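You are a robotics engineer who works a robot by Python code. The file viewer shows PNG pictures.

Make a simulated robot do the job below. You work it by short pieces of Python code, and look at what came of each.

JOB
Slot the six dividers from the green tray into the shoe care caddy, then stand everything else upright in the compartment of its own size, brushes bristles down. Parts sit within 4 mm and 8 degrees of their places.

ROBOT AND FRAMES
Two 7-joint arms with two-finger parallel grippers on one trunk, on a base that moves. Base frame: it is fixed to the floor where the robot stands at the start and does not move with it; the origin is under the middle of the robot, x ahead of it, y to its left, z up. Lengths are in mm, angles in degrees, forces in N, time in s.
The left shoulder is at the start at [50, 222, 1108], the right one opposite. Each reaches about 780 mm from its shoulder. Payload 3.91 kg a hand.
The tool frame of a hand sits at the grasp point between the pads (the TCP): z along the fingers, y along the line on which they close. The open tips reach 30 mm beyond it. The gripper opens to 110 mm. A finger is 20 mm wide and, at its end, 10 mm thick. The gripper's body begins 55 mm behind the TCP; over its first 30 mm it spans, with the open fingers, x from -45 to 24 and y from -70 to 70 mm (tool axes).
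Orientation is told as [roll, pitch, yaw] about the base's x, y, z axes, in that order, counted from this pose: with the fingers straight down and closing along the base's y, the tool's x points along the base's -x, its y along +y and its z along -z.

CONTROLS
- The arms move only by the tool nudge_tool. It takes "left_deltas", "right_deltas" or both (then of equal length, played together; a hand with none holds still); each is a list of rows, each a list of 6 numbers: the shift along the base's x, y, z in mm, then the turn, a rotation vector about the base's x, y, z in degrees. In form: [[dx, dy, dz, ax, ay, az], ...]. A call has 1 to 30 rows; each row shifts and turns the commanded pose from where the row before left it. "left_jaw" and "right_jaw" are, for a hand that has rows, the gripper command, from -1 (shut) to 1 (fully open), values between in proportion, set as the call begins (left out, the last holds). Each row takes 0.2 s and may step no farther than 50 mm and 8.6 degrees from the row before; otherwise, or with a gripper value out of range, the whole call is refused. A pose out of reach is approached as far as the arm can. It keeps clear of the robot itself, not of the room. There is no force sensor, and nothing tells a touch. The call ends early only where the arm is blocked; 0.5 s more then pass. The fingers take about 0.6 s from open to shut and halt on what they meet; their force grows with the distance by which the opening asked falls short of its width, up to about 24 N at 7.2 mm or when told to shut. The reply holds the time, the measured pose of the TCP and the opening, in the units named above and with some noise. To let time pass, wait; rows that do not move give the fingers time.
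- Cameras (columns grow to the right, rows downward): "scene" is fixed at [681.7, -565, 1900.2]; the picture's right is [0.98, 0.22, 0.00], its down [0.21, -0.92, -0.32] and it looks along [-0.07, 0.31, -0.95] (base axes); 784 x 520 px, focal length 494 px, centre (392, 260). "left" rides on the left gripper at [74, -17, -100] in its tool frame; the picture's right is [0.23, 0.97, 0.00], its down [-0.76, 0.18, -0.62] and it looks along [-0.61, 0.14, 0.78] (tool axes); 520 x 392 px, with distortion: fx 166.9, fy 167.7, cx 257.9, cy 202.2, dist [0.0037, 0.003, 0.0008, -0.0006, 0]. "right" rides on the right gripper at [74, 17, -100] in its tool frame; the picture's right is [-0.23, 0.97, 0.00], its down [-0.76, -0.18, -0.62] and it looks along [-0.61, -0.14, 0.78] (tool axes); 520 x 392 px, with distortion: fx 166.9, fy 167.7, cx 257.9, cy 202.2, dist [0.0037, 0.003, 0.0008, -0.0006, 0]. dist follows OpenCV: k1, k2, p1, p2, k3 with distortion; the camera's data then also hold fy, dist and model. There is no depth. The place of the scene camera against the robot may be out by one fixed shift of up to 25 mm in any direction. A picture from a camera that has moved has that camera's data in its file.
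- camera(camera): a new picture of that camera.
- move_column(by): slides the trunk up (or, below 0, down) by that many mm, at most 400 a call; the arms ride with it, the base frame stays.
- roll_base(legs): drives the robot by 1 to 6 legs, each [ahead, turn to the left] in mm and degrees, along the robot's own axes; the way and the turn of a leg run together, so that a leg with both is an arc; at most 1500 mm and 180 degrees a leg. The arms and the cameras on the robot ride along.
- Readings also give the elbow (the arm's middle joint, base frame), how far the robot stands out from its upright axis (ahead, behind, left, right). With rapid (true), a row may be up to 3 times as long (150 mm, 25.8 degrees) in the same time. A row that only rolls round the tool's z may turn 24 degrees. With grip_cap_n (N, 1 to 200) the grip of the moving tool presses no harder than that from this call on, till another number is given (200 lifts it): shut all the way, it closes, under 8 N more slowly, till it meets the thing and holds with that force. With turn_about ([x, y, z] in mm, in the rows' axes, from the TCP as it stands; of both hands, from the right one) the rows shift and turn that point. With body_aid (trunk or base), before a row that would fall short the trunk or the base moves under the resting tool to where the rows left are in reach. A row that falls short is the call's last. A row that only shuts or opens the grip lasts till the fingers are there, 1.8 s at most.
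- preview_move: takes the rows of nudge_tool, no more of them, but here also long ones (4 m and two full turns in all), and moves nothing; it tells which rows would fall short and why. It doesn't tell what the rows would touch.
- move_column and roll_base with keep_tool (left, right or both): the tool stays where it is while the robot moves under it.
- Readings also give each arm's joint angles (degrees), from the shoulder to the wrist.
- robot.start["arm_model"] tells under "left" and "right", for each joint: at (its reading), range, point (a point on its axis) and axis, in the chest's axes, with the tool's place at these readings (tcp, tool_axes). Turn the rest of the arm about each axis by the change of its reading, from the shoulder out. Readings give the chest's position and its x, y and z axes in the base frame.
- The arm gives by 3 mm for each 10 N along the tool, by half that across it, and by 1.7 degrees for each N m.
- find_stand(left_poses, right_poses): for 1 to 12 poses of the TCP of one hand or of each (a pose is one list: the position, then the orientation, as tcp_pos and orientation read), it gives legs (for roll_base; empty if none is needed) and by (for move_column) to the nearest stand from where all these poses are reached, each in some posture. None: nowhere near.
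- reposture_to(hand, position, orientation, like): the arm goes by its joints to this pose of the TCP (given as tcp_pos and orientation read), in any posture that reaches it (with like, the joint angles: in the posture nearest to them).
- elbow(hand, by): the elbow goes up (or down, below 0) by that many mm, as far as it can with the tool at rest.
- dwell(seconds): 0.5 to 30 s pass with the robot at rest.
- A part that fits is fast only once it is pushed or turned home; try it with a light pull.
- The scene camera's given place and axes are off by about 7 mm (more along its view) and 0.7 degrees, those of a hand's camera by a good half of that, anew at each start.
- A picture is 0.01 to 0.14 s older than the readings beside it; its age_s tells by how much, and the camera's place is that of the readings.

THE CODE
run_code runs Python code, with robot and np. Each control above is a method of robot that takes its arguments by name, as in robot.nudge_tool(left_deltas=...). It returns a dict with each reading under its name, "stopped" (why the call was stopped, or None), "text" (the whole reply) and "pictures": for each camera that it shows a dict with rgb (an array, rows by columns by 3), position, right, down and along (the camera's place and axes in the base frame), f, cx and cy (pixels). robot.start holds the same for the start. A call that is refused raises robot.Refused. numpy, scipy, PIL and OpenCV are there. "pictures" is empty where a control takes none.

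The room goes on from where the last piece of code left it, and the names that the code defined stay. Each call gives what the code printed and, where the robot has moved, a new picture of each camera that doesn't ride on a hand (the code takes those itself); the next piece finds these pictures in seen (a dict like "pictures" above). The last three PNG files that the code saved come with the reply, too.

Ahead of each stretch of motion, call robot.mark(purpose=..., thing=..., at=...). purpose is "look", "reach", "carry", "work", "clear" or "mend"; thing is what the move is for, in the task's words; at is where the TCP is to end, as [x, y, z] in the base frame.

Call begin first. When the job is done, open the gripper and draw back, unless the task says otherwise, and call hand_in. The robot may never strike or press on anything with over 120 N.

Request:
begin()

```text
The code runs in /workdir/runs/start0.
time: 0.0
left_tcp_pos: [403.3, -20.5, 1129.2]
left_orientation: [0.1, 0.0, 0.1]
left_gripper_width: 110.1
left_joint angles: [117.0, 8.0, -84.7, 78.9, -64.9, 103.3, -104.8]
left_elbow: [316.2, 246.6, 1242.0]
right_tcp_pos: [337.6, -267.7, 1091.9]
right_orientation: [0.0, 0.0, -0.1]
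right_gripper_width: 110.3
right_joint angles: [-15.4, 126.9, 36.1, 117.2, 128.7, -87.1, 43.0]
right_elbow: [111.5, -453.7, 1283.9]
trunk travel left (down, up): [-350.0, 132.0]
robot x, y, heading: [-1.8, -0.2, 0.2]
stands out: [448.0, 293.0, 304.0, 528.0]
chest position: [-0.8, 1.1, 1108.1]
chest axes: [[1.0, 0.0, 0.0], [0.0, 1.0, 0.0], [0.0, 0.0, 1.0]]
at 0 s; pictures: scene
```

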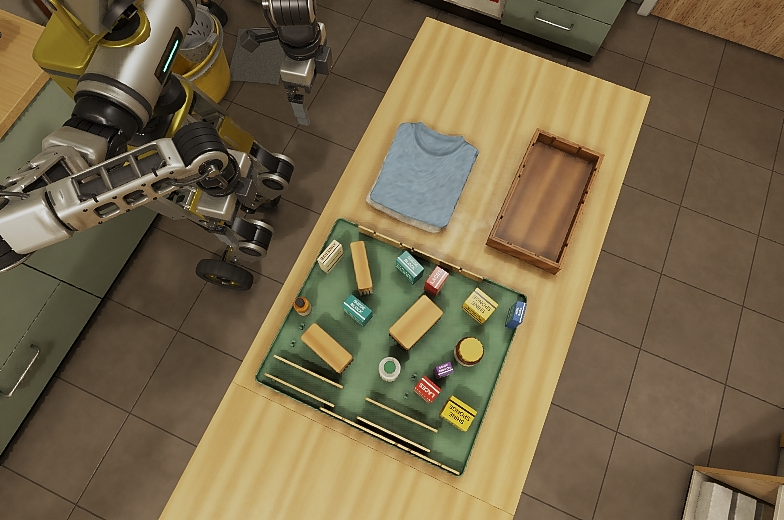

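```python
from PIL import Image
import cv2, json
print(robot.start.keys())
sc=robot.start['pictures']['scene']
print({k:v for k,v in sc.items() if k!='rgb'})
print(robot.start['arm_model'])
def save(img,name,scale=1,box=None):
    im=Image.fromarray(img)
    if box: im=im.crop(box)
    im=im.resize((int(im.width*scale),int(im.height*scale)),Image.LANCZOS)
    im.save(name)
save(sc['rgb'],'tray.png',4,(240,200,550,490))
save(sc['rgb'],'caddy.png',6,(470,110,620,290))
L=robot.camera(camera='left');R=robot.camera(camera='right')
print(L['text'])
save(np.hstack([L['pictures']['left']['rgb'],R['pictures']['right']['rgb']]),'hands.png',1.8)
```

```text
dict_keys(['stopped', 'text', 'time', 'left_tcp_pos', 'left_orientation', 'left_gripper_width', 'left_joint angles', 'left_elbow', 'right_tcp_pos', 'right_orientation', 'right_gripper_width', 'right_joint angles', 'right_elbow', 'trunk travel left (down, up)', 'robot x, y, heading', 'stands out', 'chest position', 'chest axes', 'pictures', 'arm_model'])
{'position': array([ 681.7, -565. , 1900.2]), 'right': array([0.9758, 0.2185, 0.    ]), 'down': array([ 0.207 , -0.9243, -0.3206]), 'along': array([-0.0701,  0.3129, -0.9472]), 'f': 493.6, 'cx': 392.0, 'cy': 260.0, 'age_s': 0.083}
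{'left': {'at': [117.04, 8.0, -84.68, 78.87, -64.88, 103.25, -104.81], 'range': [[-66.0, 170.0], [-23.0, 147.0], [-147.0, 147.0], [2.0, 144.0], [-164.0, 164.0], [-115.0, 115.0], [-172.0, 172.0]], 'point': [[50.0, 157.8, 0.0], [50.0, 222.2, 0.0], [128.8, 234.7, 40.2], [314.1, 243.9, 136.9], [354.2, 163.8, 166.3], [403.1, -20.4, 211.3], [403.1, -20.4, 156.3]], 'axis': [[0.0, -1.0, 0.0], [-0.4545, 0.0, 0.8907], [-0.8821, -0.1391, -0.4501], [0.4641, -0.0919, -0.881], [-0.2499, 0.9406, -0.2297], [0.9664, 0.2569, 0.0004], [-0.0005, 0.0004, 1.0]], 'slides': [False, False, False, False, False, False, False], 'tcp': [403.2, -20.5, 21.3], 'tool_axes': [[-1.0, -0.0013, -0.0005], [-0.0013, 1.0, -0.0004], [0.0005, -0.0004, -1.0]]}, 'right': {'at': [-15.37, 126.85, 36.08, 117.15, 128.66, -87.11, 42.95], 'range': [[-66.0, 170.0], [-23.0, 147.0], [-147.0, 147.0], [2.0, 144.0], [-164.0, 164.0], [-115.0, 115.0], [-172.0, 172.0]], 'point': [[50.0, -157.8, 0.0], [50.0, -222.2, 0.0], [64.2, -293.7, 51.6], [115.4, -453.3, 176.9], [193.9, -401.7, 184.8], [337.3, -268.6, 175.0], [337.3, -268.6, 120.0]], 'axis': [[0.0, -1.0, 0.0], [-0.9643, 0.0, 0.265], [0.1589, -0.8002, 0.5783], [-0.3966, 0.4847, 0.7796], [0.732, 0.6795, -0.0501], [0.6804, -0.7329, 0.0004], [0.0004, -0.0001, -1.0]], 'slides': [False, False, False, False, False, False, False], 'tcp': [337.4, -268.6, -15.0], 'tool_axes': [[-1.0, 0.0014, -0.0004], [0.0014, 1.0, -0.0001], [0.0004, -0.0001, -1.0]]}}
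taken
at 0 s; pictures: tray.png, caddy.png, hands.png
```

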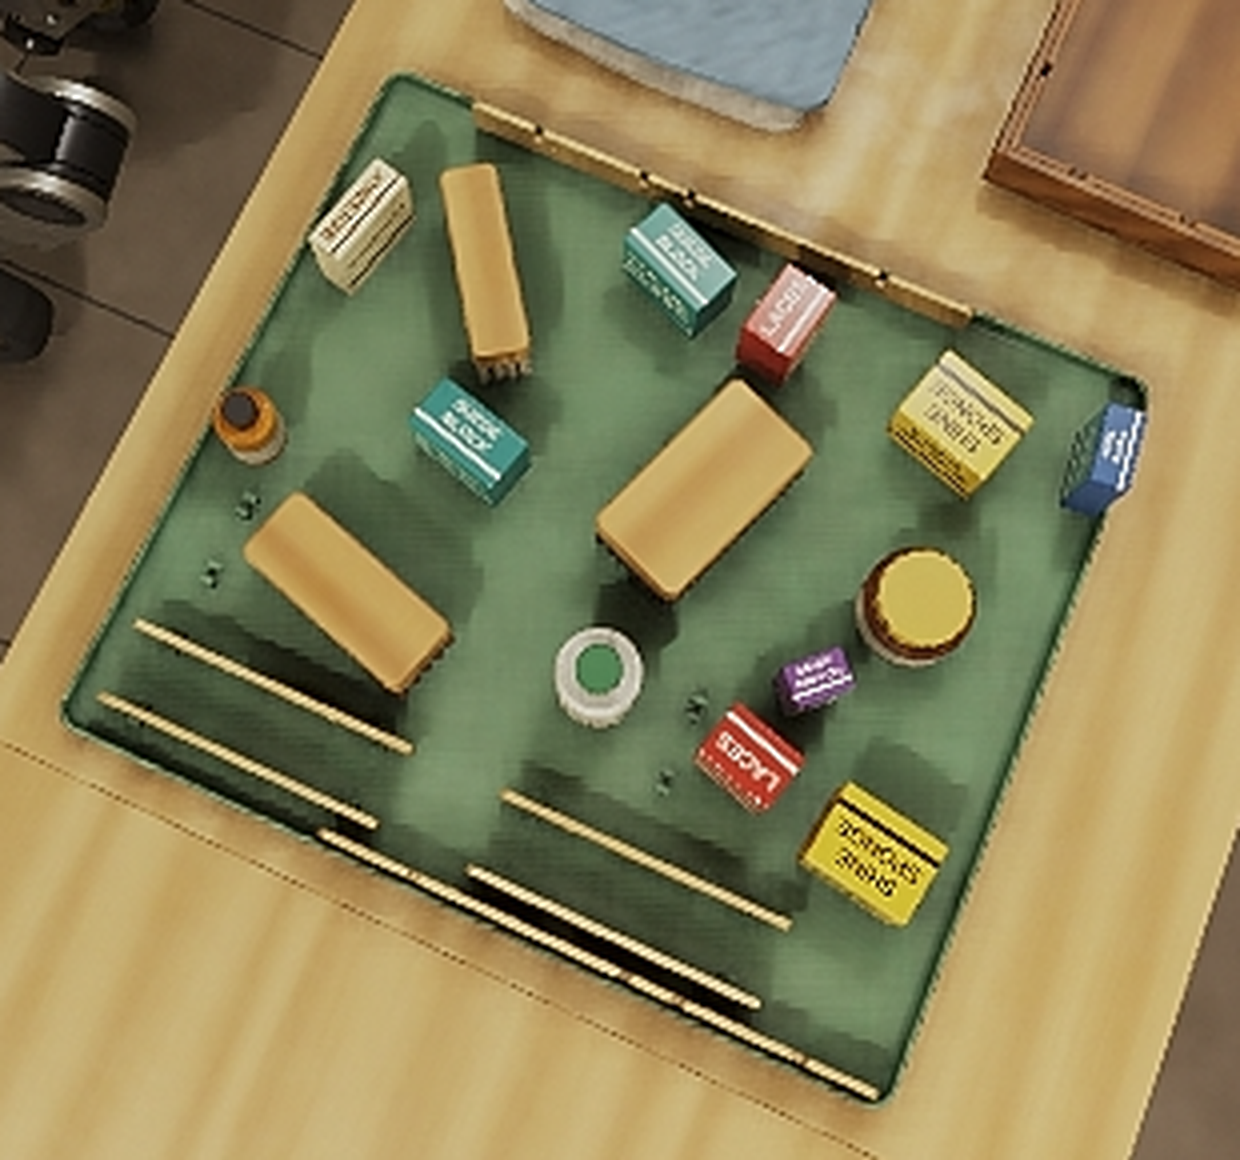

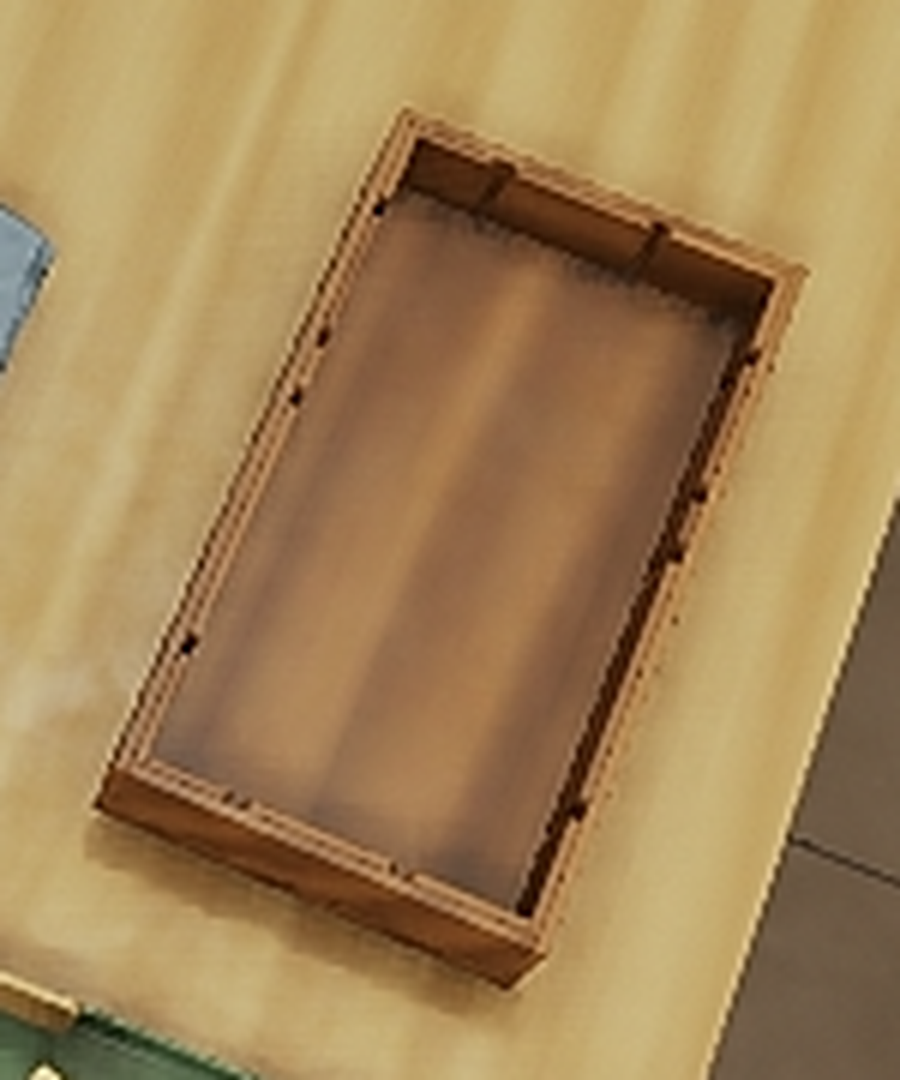

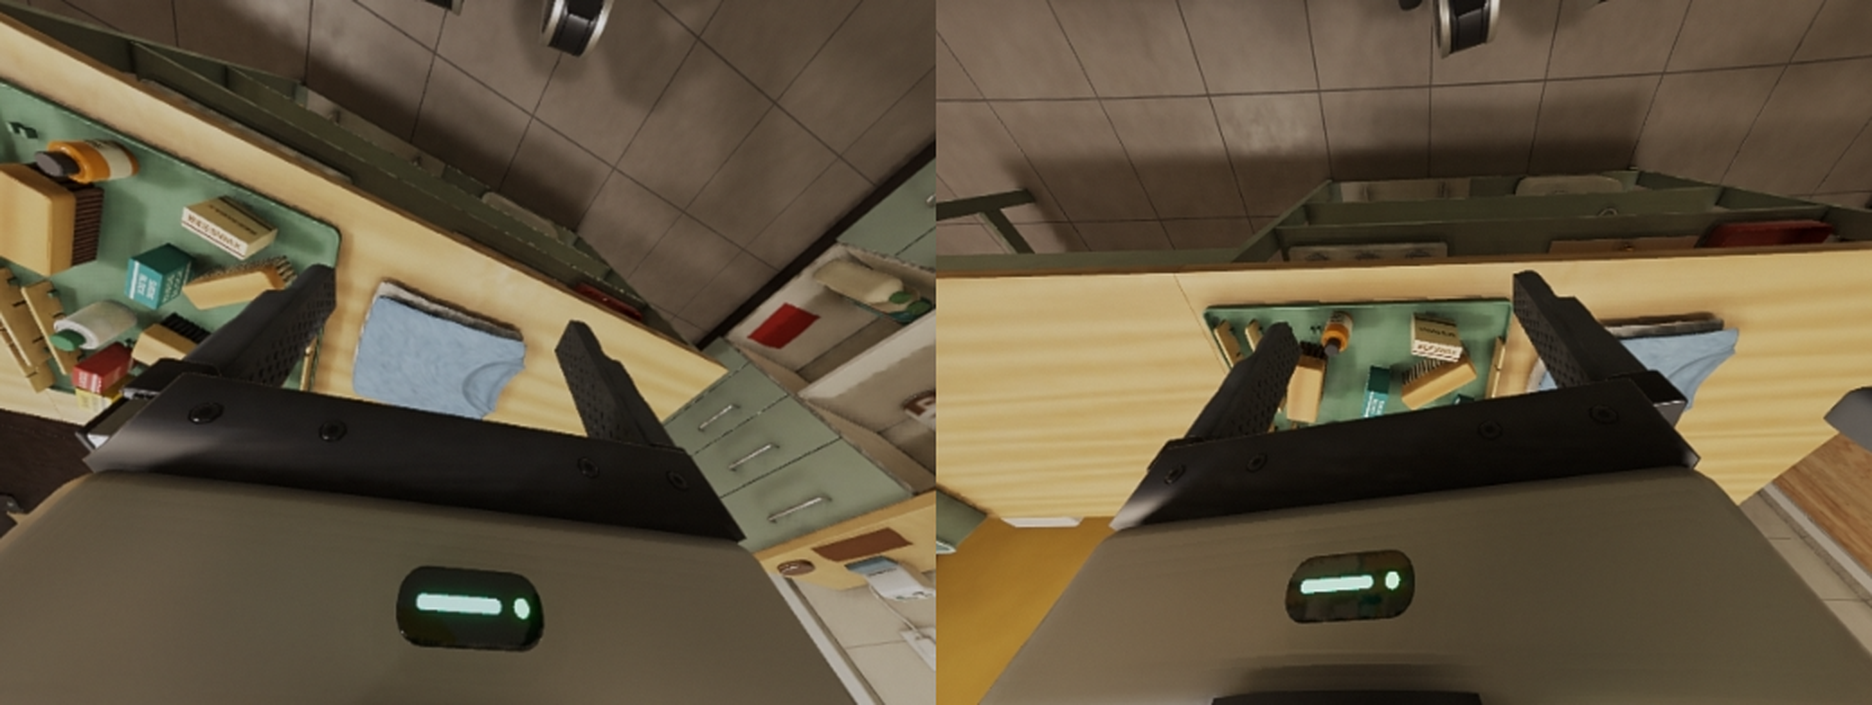

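```python
def grab(cam,n=6):
    ps=[robot.camera(camera=cam)['pictures'][cam] for i in range(n)]
    p=dict(ps[-1]); p['rgb']=np.clip(np.mean([q['rgb'].astype(float) for q in ps],0)+.5,0,255).astype(np.uint8)
    for k in ('position','right','down','along'): p[k]=np.mean([q[k] for q in ps],0)
    return p
S0=grab('scene',12);L0=grab('left');R0=grab('right')
print({k:v for k,v in L0.items() if k!='rgb'})
print({k:v for k,v in R0.items() if k!='rgb'})
from PIL import ImageDraw
def zoom(p,name,box,scale,grid=10,pts=None,lines=None,gamma=1.0):
    rgb=p['rgb'] if isinstance(p,dict) else p
    if gamma!=1: rgb=(255*(rgb/255.)**gamma).astype(np.uint8)
    im=Image.fromarray(rgb).crop(box)
    im=im.resize((int(im.width*scale),int(im.height*scale)),Image.BICUBIC)
    d=ImageDraw.Draw(im)
    f=lambda u,v:((u-box[0]+.5)*scale,(v-box[1]+.5)*scale)
    if grid:
        for u in range((box[0]//grid+1)*grid,box[2],grid):
            x,_=f(u,0); d.line([(x,0),(x,8)],fill=(255,255,255)); d.text((x-8,9),str(u),fill=(255,255,0))
        for v in range((box[1]//grid+1)*grid,box[3],grid):
            _,y=f(0,v); d.line([(0,y),(8,y)],fill=(255,255,255)); d.text((10,y-5),str(v),fill=(255,255,0))
    if pts is not None:
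        for q in pts:
            x,y=f(*q); d.ellipse([x-2,y-2,x+2,y+2],outline=(255,0,255))
    if lines is not None:
        for ln in lines:
            d.line([f(*q) for q in ln],fill=(0,255,255),width=1)
    im.save(name); return im
zoom(L0,'a.png',(0,30,220,260),5,20)
zoom(R0,'b.png',(130,140,350,260),6,20)
zoom(S0,'c.png',(245,300,480,485),6,20)
```

```text
{'position': array([ 328.9,  -38.2, 1229.6]), 'right': array([-2.284e-01,  9.735e-01, -6.000e-04]), 'down': array([0.7604, 0.1787, 0.6242]), 'along': array([ 0.6079,  0.1421, -0.7812]), 'f': 166.9, 'cx': 257.9, 'cy': 202.2, 'fy': 167.7, 'dist': array([ 0.0037,  0.003 ,  0.0008, -0.0006,  0.    ]), 'model': 'radial', 'age_s': 0.037}
{'position': array([ 264.7, -250.6, 1193. ]), 'right': array([2.296e-01, 9.733e-01, 9.000e-04]), 'down': array([ 0.7606, -0.18  ,  0.6238]), 'along': array([ 0.6073, -0.1425, -0.7816]), 'f': 166.9, 'cx': 257.9, 'cy': 202.2, 'fy': 167.7, 'dist': array([ 0.0037,  0.003 ,  0.0008, -0.0006,  0.    ]), 'model': 'radial', 'age_s': 0.048}
at 0 s; pictures: a.png, b.png, c.png
```

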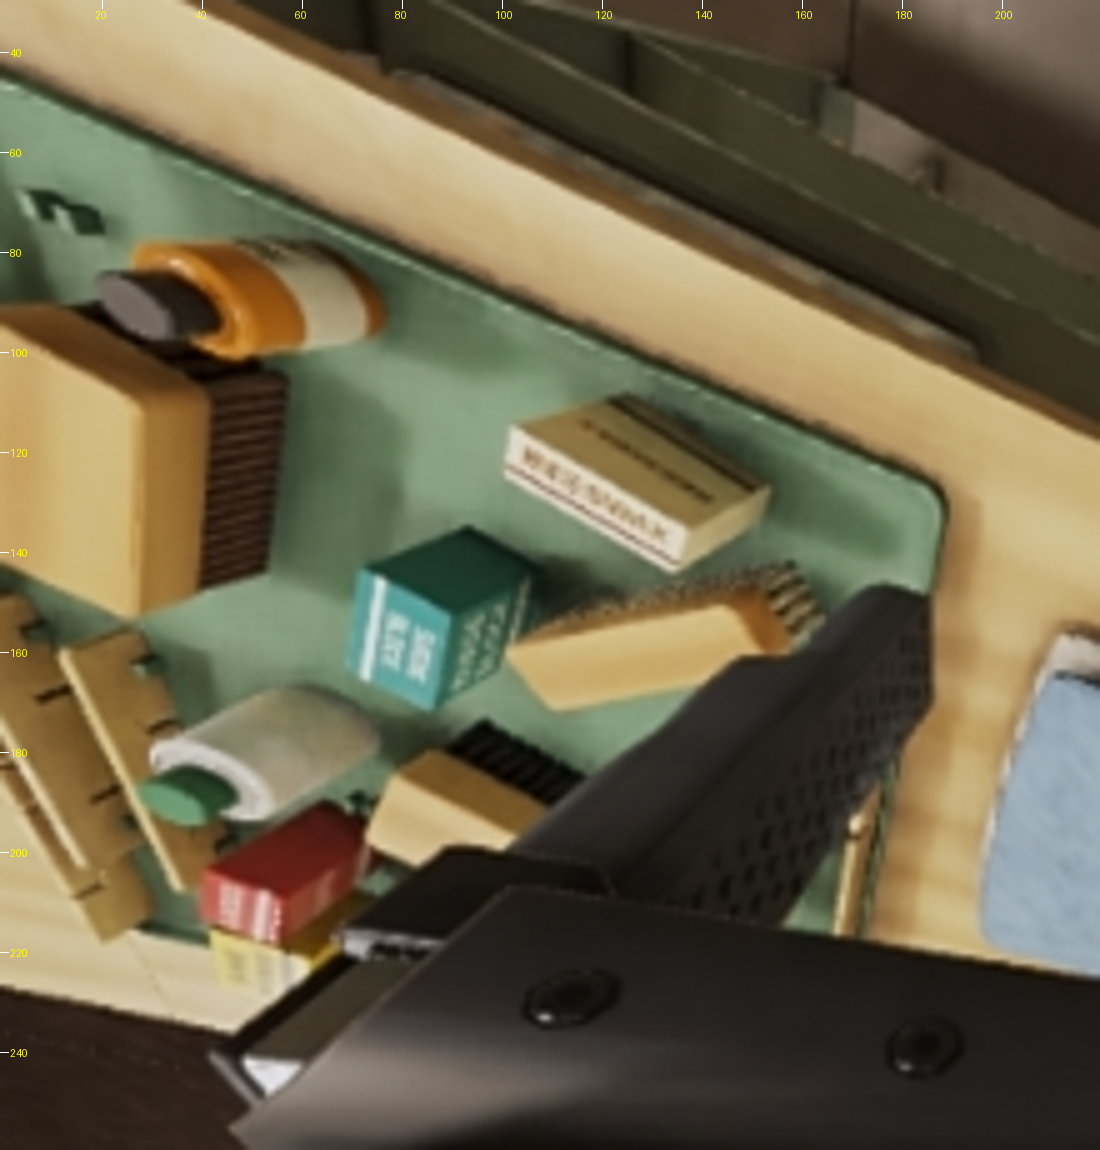

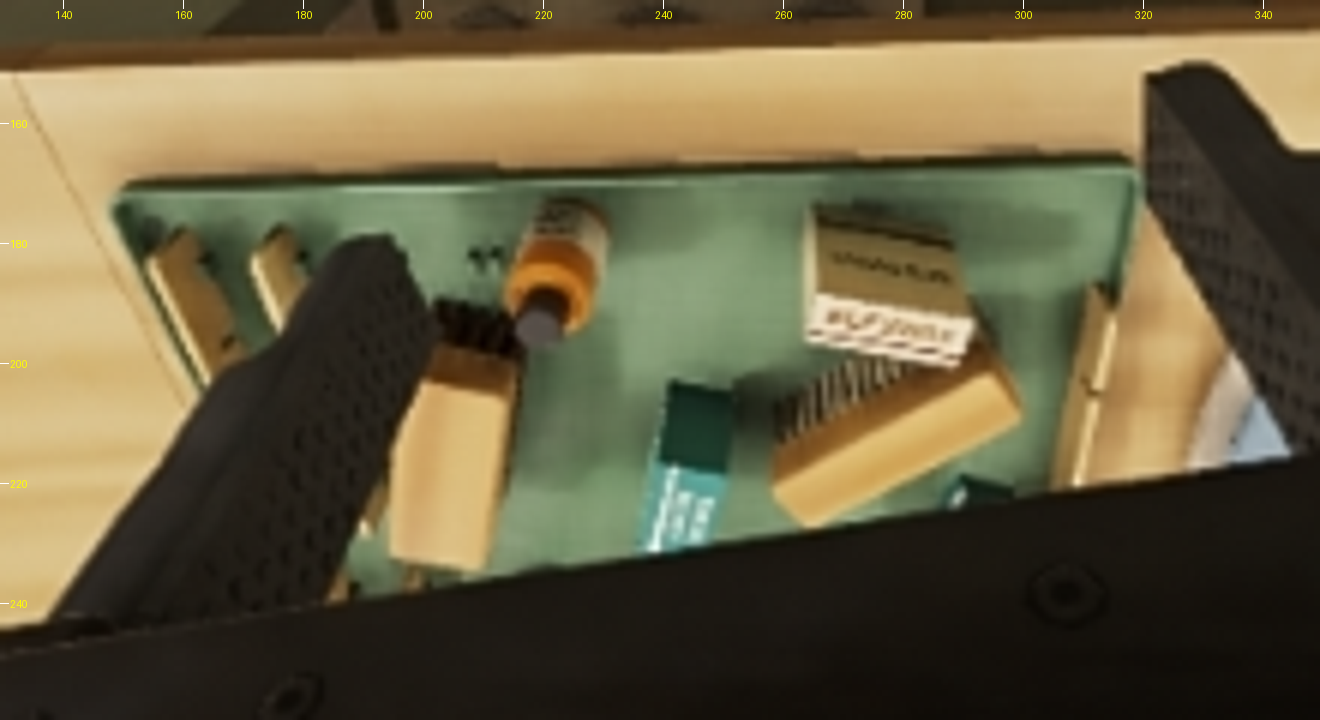

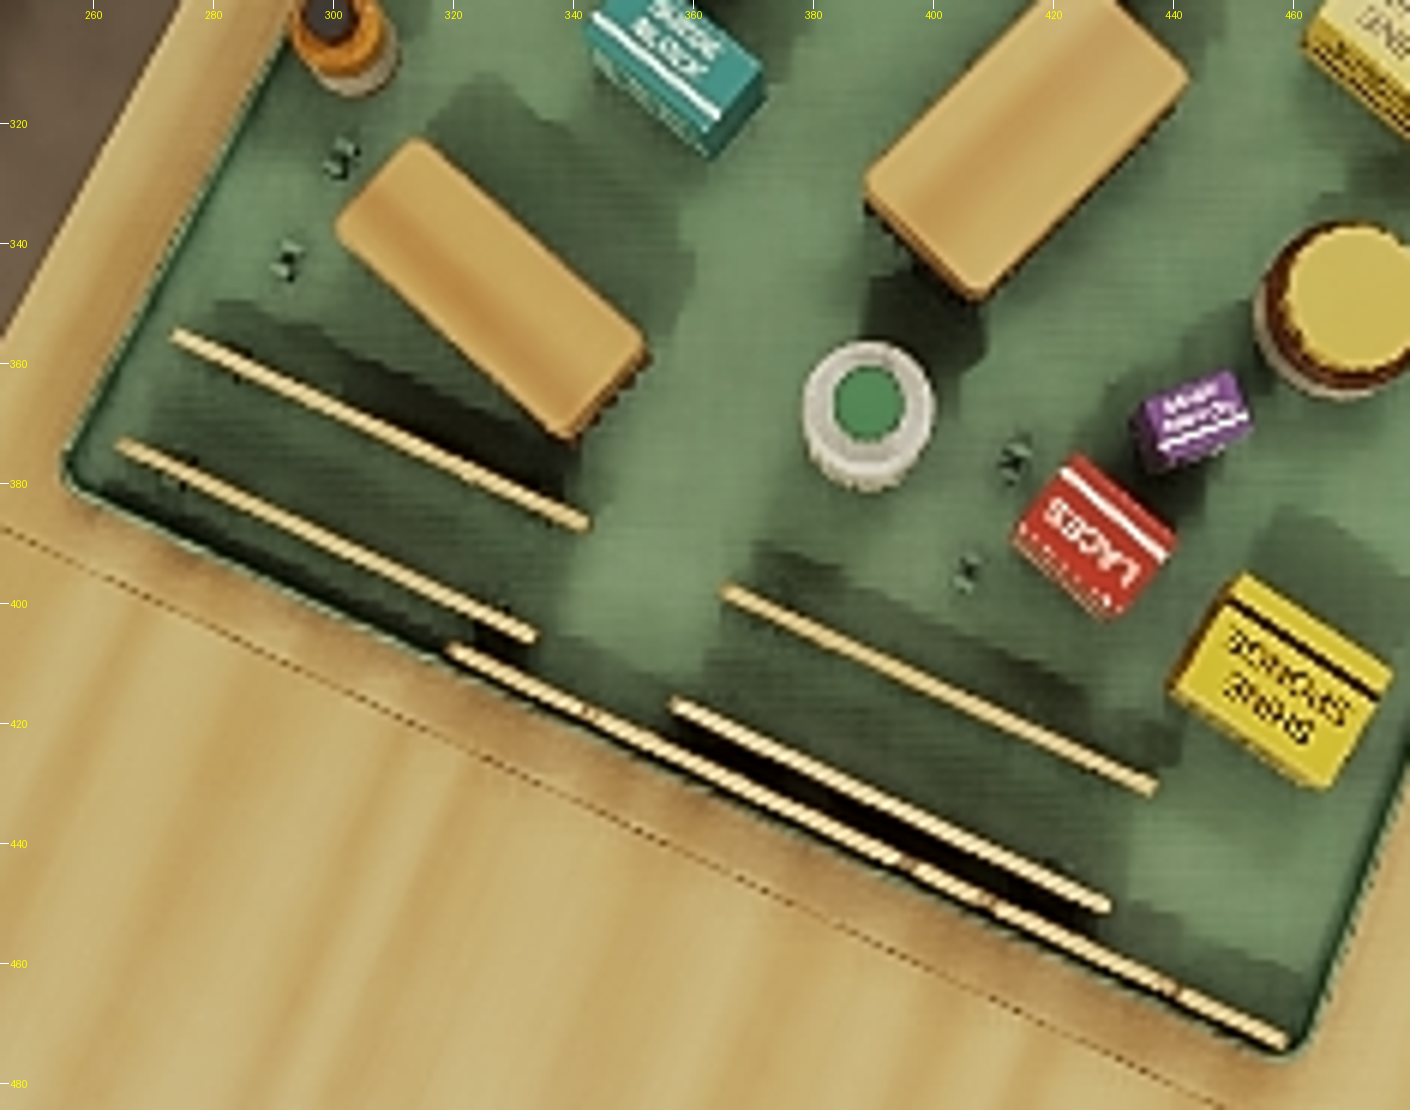

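```python
from scipy.spatial.transform import Rotation as Rot
from scipy.optimize import least_squares
np.set_printoptions(precision=1,suppress=True,linewidth=160)
def KD(p):
    K=np.array([[p['f'],0,p['cx']],[0,p.get('fy',p['f']),p['cy']],[0,0,1.]])
    return K,np.array(p.get('dist',np.zeros(5)),float)
def Rc(p):
    M=np.array([p['right'],p['down'],p['along']],float); U,_,V=np.linalg.svd(M); return U@V
def proj(p,X):
    X=np.atleast_2d(np.array(X,float)); K,D=KD(p)
    Y=(X-p['position'])@Rc(p).T
    x=Y[:,0]/Y[:,2];y=Y[:,1]/Y[:,2];r2=x*x+y*y
    g=1+D[0]*r2+D[1]*r2**2+D[4]*r2**3
    xd=x*g+2*D[2]*x*y+D[3]*(r2+2*x*x); yd=y*g+D[2]*(r2+2*y*y)+2*D[3]*x*y
    return np.c_[K[0,0]*xd+K[0,2],K[1,1]*yd+K[1,2]]
def ray(p,uv):
    K,D=KD(p); n=cv2.undistortPoints(np.array(uv,float).reshape(-1,1,2),K,D).reshape(-1,2)
    d=np.c_[n,np.ones(len(n))]@Rc(p); return d/np.linalg.norm(d,axis=1)[:,None]
def onz(p,uv,z):
    d=ray(p,uv); t=(z-p['position'][2])/d[:,2]; return p['position']+d*t[:,None]
def tri(obs):
    A=np.zeros((3,3));b=np.zeros(3)
    for p,uv in obs:
        d=ray(p,uv)[0];M=np.eye(3)-np.outer(d,d);A+=M;b+=M@p['position']
    X=np.linalg.solve(A,b); return X,[proj(p,X)[0]-uv for p,uv in obs]
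def Z(box,s): return lambda x,y: np.array([box[0]+x/s-.5,box[1]+y/s-.5])
zl=Z((0,30),5);zr=Z((130,140),6);zs=Z((240,200),4);zc=Z((245,300),6)
C=[(zl(512,428),zr(815,293),zs(309,238)),(zl(686,528),zr(976,318),zs(380,158)),(zl(675,572),zr(960,367),zs(403,175)),(zl(503,468),zr(805,340),zs(330,258)),
(zl(135,305),zr(539,326),zs(238,408)),(zl(938,492),zr(1138,170),zs(395,74)),(zl(50,210),zr(485,260),zc(342,160)),(zl(362,570),zr(655,465),zc(586,22))]
for l,r,s in C:
    X,e=tri([(L0,l),(R0,r)]); X2,e2=tri([(L0,l),(R0,r),(S0,s)])
    print(X,e,'| scene resid',proj(S0,X)[0]-s,'|',X2)
```

```text
[ 449.  -278.8  917.5] [array([ 0.2, -0.4]), array([-0.1,  0.4])] | scene resid [-3.1  2.1] | [ 450.7 -276.7  917.7]
[ 469.4 -228.1  919.8] [array([ 0.2, -0.3]), array([-0.1,  0.3])] | scene resid [-5.3  1.7] | [ 474.  -226.2  916.9]
[ 487.8 -235.6  920.3] [array([ 0., -0.]), array([-0.,  0.])] | scene resid [-3.6  2.4] | [ 490.3 -233.3  919.8]
[ 463.8 -285.2  919.8] [array([-0.2,  0.3]), array([ 0. , -0.3])] | scene resid [-2.5  1.1] | [ 465.6 -284.1  919.1]
[ 436.4 -369.6  924.1] [array([ 0.3, -0.4]), array([-0.1,  0.4])] | scene resid [-3.8 -1.3] | [ 440.2 -371.5  919.9]
[ 457.1 -159.3  864.3] [array([-0.2,  0.5]), array([ 0.1, -0.5])] | scene resid [-3.6  2.8] | [ 459.7 -156.5  863.8]
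[ 414.7 -380.8  918.9] [array([ 1.3, -2.4]), array([-0.2,  2. ])] | scene resid [-17.6 -22.4] | [ 438.9 -411.4  876.2]
[ 519.8 -357.1  908.1] [array([ 0.3, -0.4]), array([-0.1,  0.4])] | scene resid [-4.8  1.7] | [ 523.5 -355.7  906.7]
at 0 s; pictures: none, as the robot has not moved
```

```python
S=dict(S0); S['position']=S0['position']+np.array([-7.5,-6.0,0])
for l,r,s in C:
    X,e=tri([(L0,l),(R0,r)]); print(proj(S,X)[0]-s)
def ortho(p,name,z,xr,yr,res=1.0,grid=50,origin=(0,0),ang=0,pts=None,lines=None,gamma=1.0,save_it=True):
    # image right = +u , up = +v ; (u,v) frame rotated by ang about origin
    us=np.arange(xr[0],xr[1],res);vs=np.arange(yr[1],yr[0],-res)
    U,V=np.meshgrid(us,vs);c,s=np.cos(np.radians(ang)),np.sin(np.radians(ang))
    P=np.c_[origin[0]+c*U.ravel()-s*V.ravel(),origin[1]+s*U.ravel()+c*V.ravel(),np.full(U.size,z)]
    uv=proj(p,P); front=((P-p['position'])@Rc(p)[2])>5; uv[~front]=-10
    uv=uv.reshape(U.shape+(2,)).astype(np.float32)
    rgb=p['rgb']
    if gamma!=1: rgb=(255*(rgb/255.)**gamma).astype(np.uint8)
    out=cv2.remap(rgb,uv[...,0],uv[...,1],cv2.INTER_CUBIC)
    im=Image.fromarray(out);d=ImageDraw.Draw(im)
    f=lambda u,v:((u-xr[0])/res,(yr[1]-v)/res)
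    if grid:
        for u in np.arange(np.ceil(xr[0]/grid)*grid,xr[1],grid):
            x,_=f(u,0);d.line([(x,0),(x,8)],fill=(255,255,255));d.text((x-8,9),'%d'%u,fill=(255,255,255))
            for v in np.arange(np.ceil(yr[0]/grid)*grid,yr[1],grid):
                x,y=f(u,v); d.line([(x-2,y),(x+2,y)],fill=(255,255,255));d.line([(x,y-2),(x,y+2)],fill=(255,255,255))
        for v in np.arange(np.ceil(yr[0]/grid)*grid,yr[1],grid):
            _,y=f(0,v);d.line([(0,y),(8,y)],fill=(255,255,255));d.text((10,y-5),'%d'%v,fill=(255,255,255))
    if pts is not None:
        for q in pts:
            x,y=f(*q[:2]); d.ellipse([x-2,y-2,x+2,y+2],outline=(255,0,255))
    if lines is not None:
        for ln in lines: d.line([f(*q[:2]) for q in ln],fill=(0,255,255),width=1)
    if save_it and name: im.save(name)
    return im
ortho(S,'a.png',905,(300,1050),(-700,250),0.7)
zoom(S0,'b.png',(480,120,612,280),9,10)
zoom(S0,'c.png',(345,205,505,300),9,10)
```

```text
[1.1 0.2]
[-1.2 -0.1]
[0.5 0.5]
[ 1.7 -0.9]
[ 0.6 -3.4]
[0.3 1.1]
[-13.3 -24.5]
[-0.6 -0.2]
at 0 s; pictures: a.png, b.png, c.png
```

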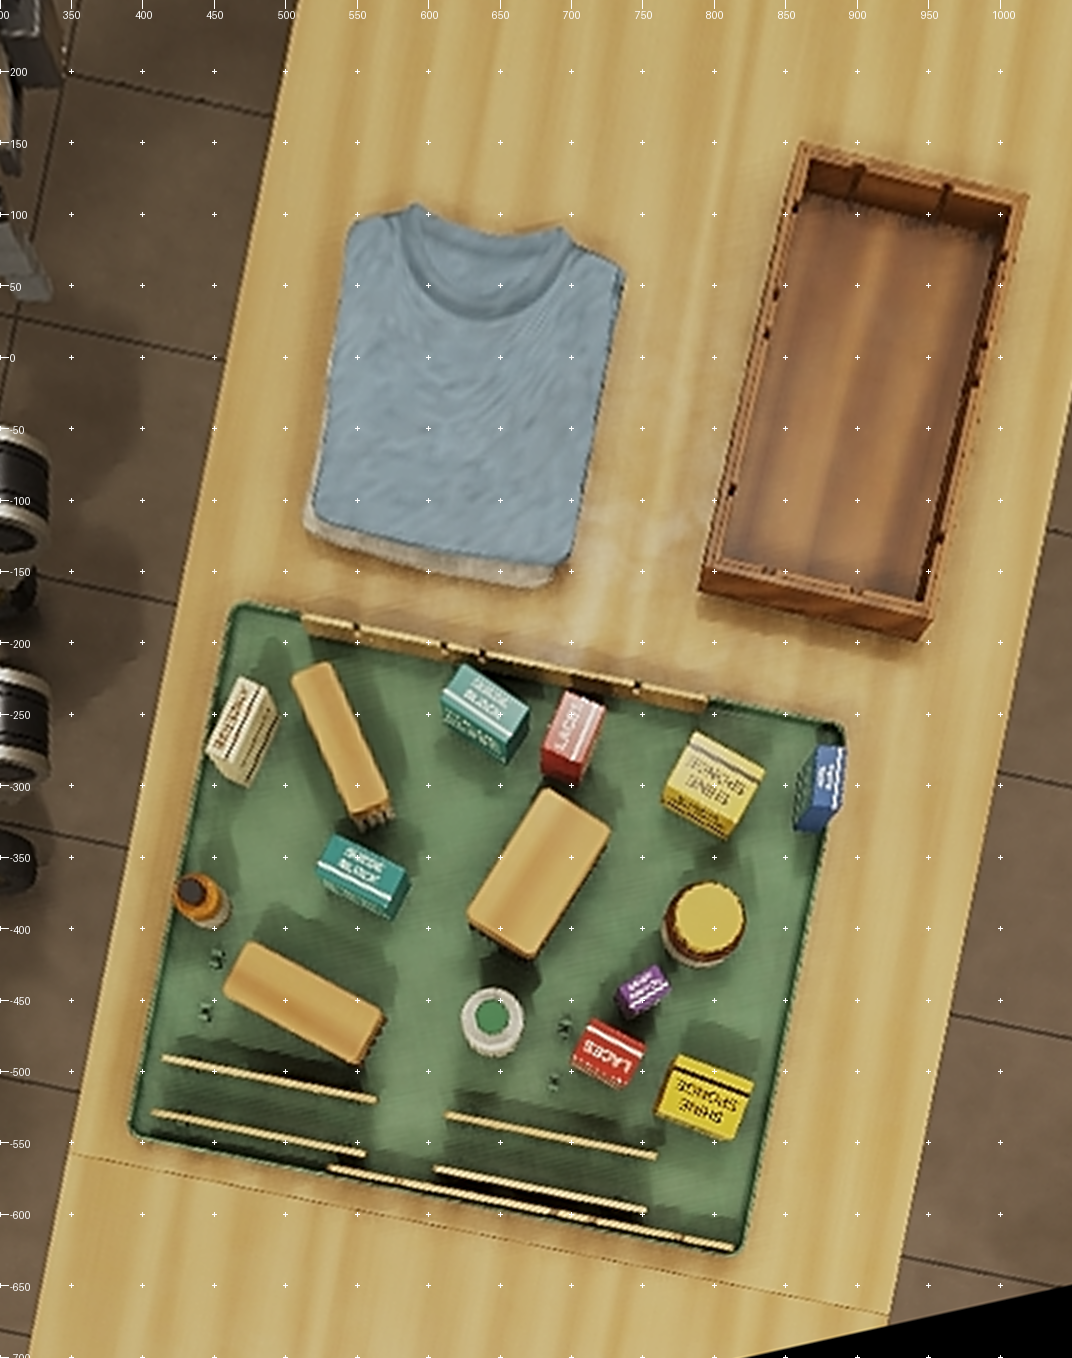

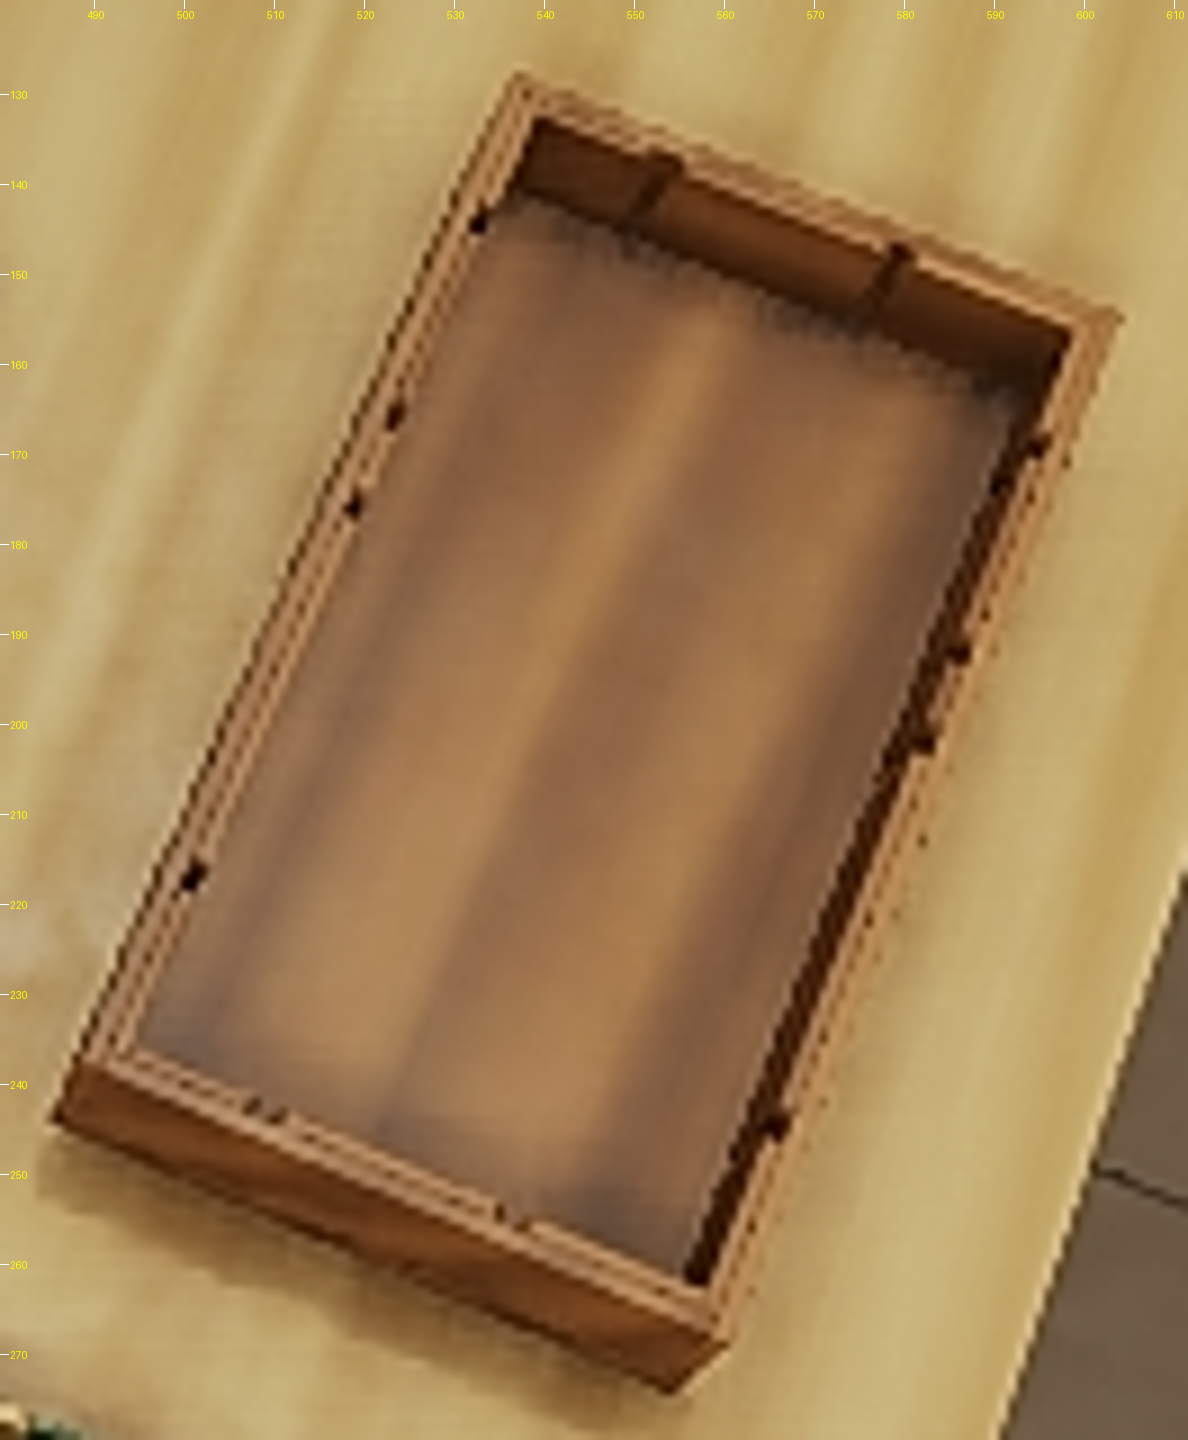

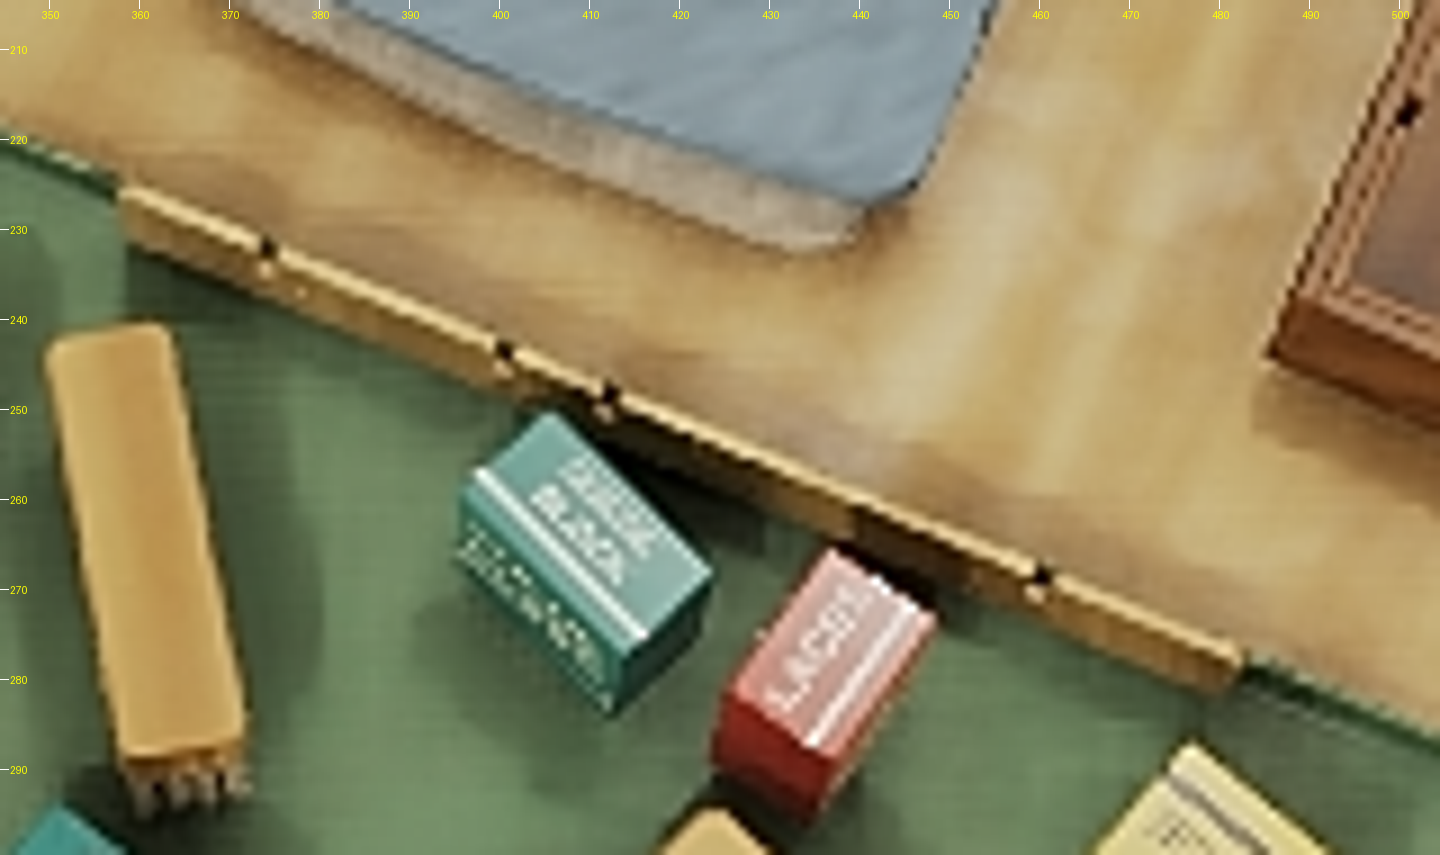

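```python
zoom(S0,'a.png',(0,0,400,330),3.5,20,gamma=0.7,pts=proj(S,[[0,0,0],[300,0,0],[300,300,0],[300,-300,0],[0,-300,0],[0,300,0],[337,-268,1092],[403,-20,1129]]))
zoom(L0,'b.png',(0,0,520,260),3,20,gamma=0.7)
zoom(R0,'c.png',(0,0,520,260),3,20,gamma=0.7)
print(tri([(L0,np.array([403.5,206])),(S,np.array([428,17]))]))
print(tri([(R0,zr(12,72)),(S,np.array([234,381]))]))
for pos,o in [([900,-20,910],[0,0,-13]),([930,-30,910],[0,0,77]),([970,80,910],[0,0,-13]),([650,-600,910],[0,0,-11]),([870,-300,910],[0,0,-11])]:
    for h in('left','right'):
        r=robot.find_stand(**{h+'_poses':[pos+o]}); print(h,pos,o,r['text'])
```

```text
(array([542. , 466.9, 846.4]), [array([2.7, 0.7]), array([0.3, 2.6])])
(array([ 335.7, -551.9,  841. ]), [array([-2.4, -1.2]), array([ 2.1, -0.6])])
left [900, -20, 910] [0, 0, -13] legs: [[0.0, 26.6], [167.7, 0.0], [0.0, -116.6]]
by: 0.0
right [900, -20, 910] [0, 0, -13] legs: [[0.0, 26.6], [167.7, 0.0], [0.0, 33.4]]
by: 0.0
left [930, -30, 910] [0, 0, 77] legs: None
by: None
right [930, -30, 910] [0, 0, 77] legs: [[0.0, 32.7], [1248.2, 0.0], [0.0, -47.7]]
by: 0.0
left [970, 80, 910] [0, 0, -13] legs: None
by: None
right [970, 80, 910] [0, 0, -13] legs: [[0.0, 42.3], [1115.0, 0.0], [0.0, -42.3]]
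by: 0.0
left [650, -600, 910] [0, 0, -11] legs: [[0.0, -84.3], [753.7, 0.0], [0.0, 69.3]]
by: 0.0
right [650, -600, 910] [0, 0, -11] legs: [[0.0, -71.6], [237.2, 0.0], [0.0, 101.6]]
by: 0.0
left [870, -300, 910] [0, 0, -11] legs: [[0.0, -36.9], [1500.0, 0.0], [0.0, 66.9]]
by: 0.0
right [870, -300, 910] [0, 0, -11] legs: None
by: None
at 0 s; pictures: scene, a.png, b.png, c.png
```

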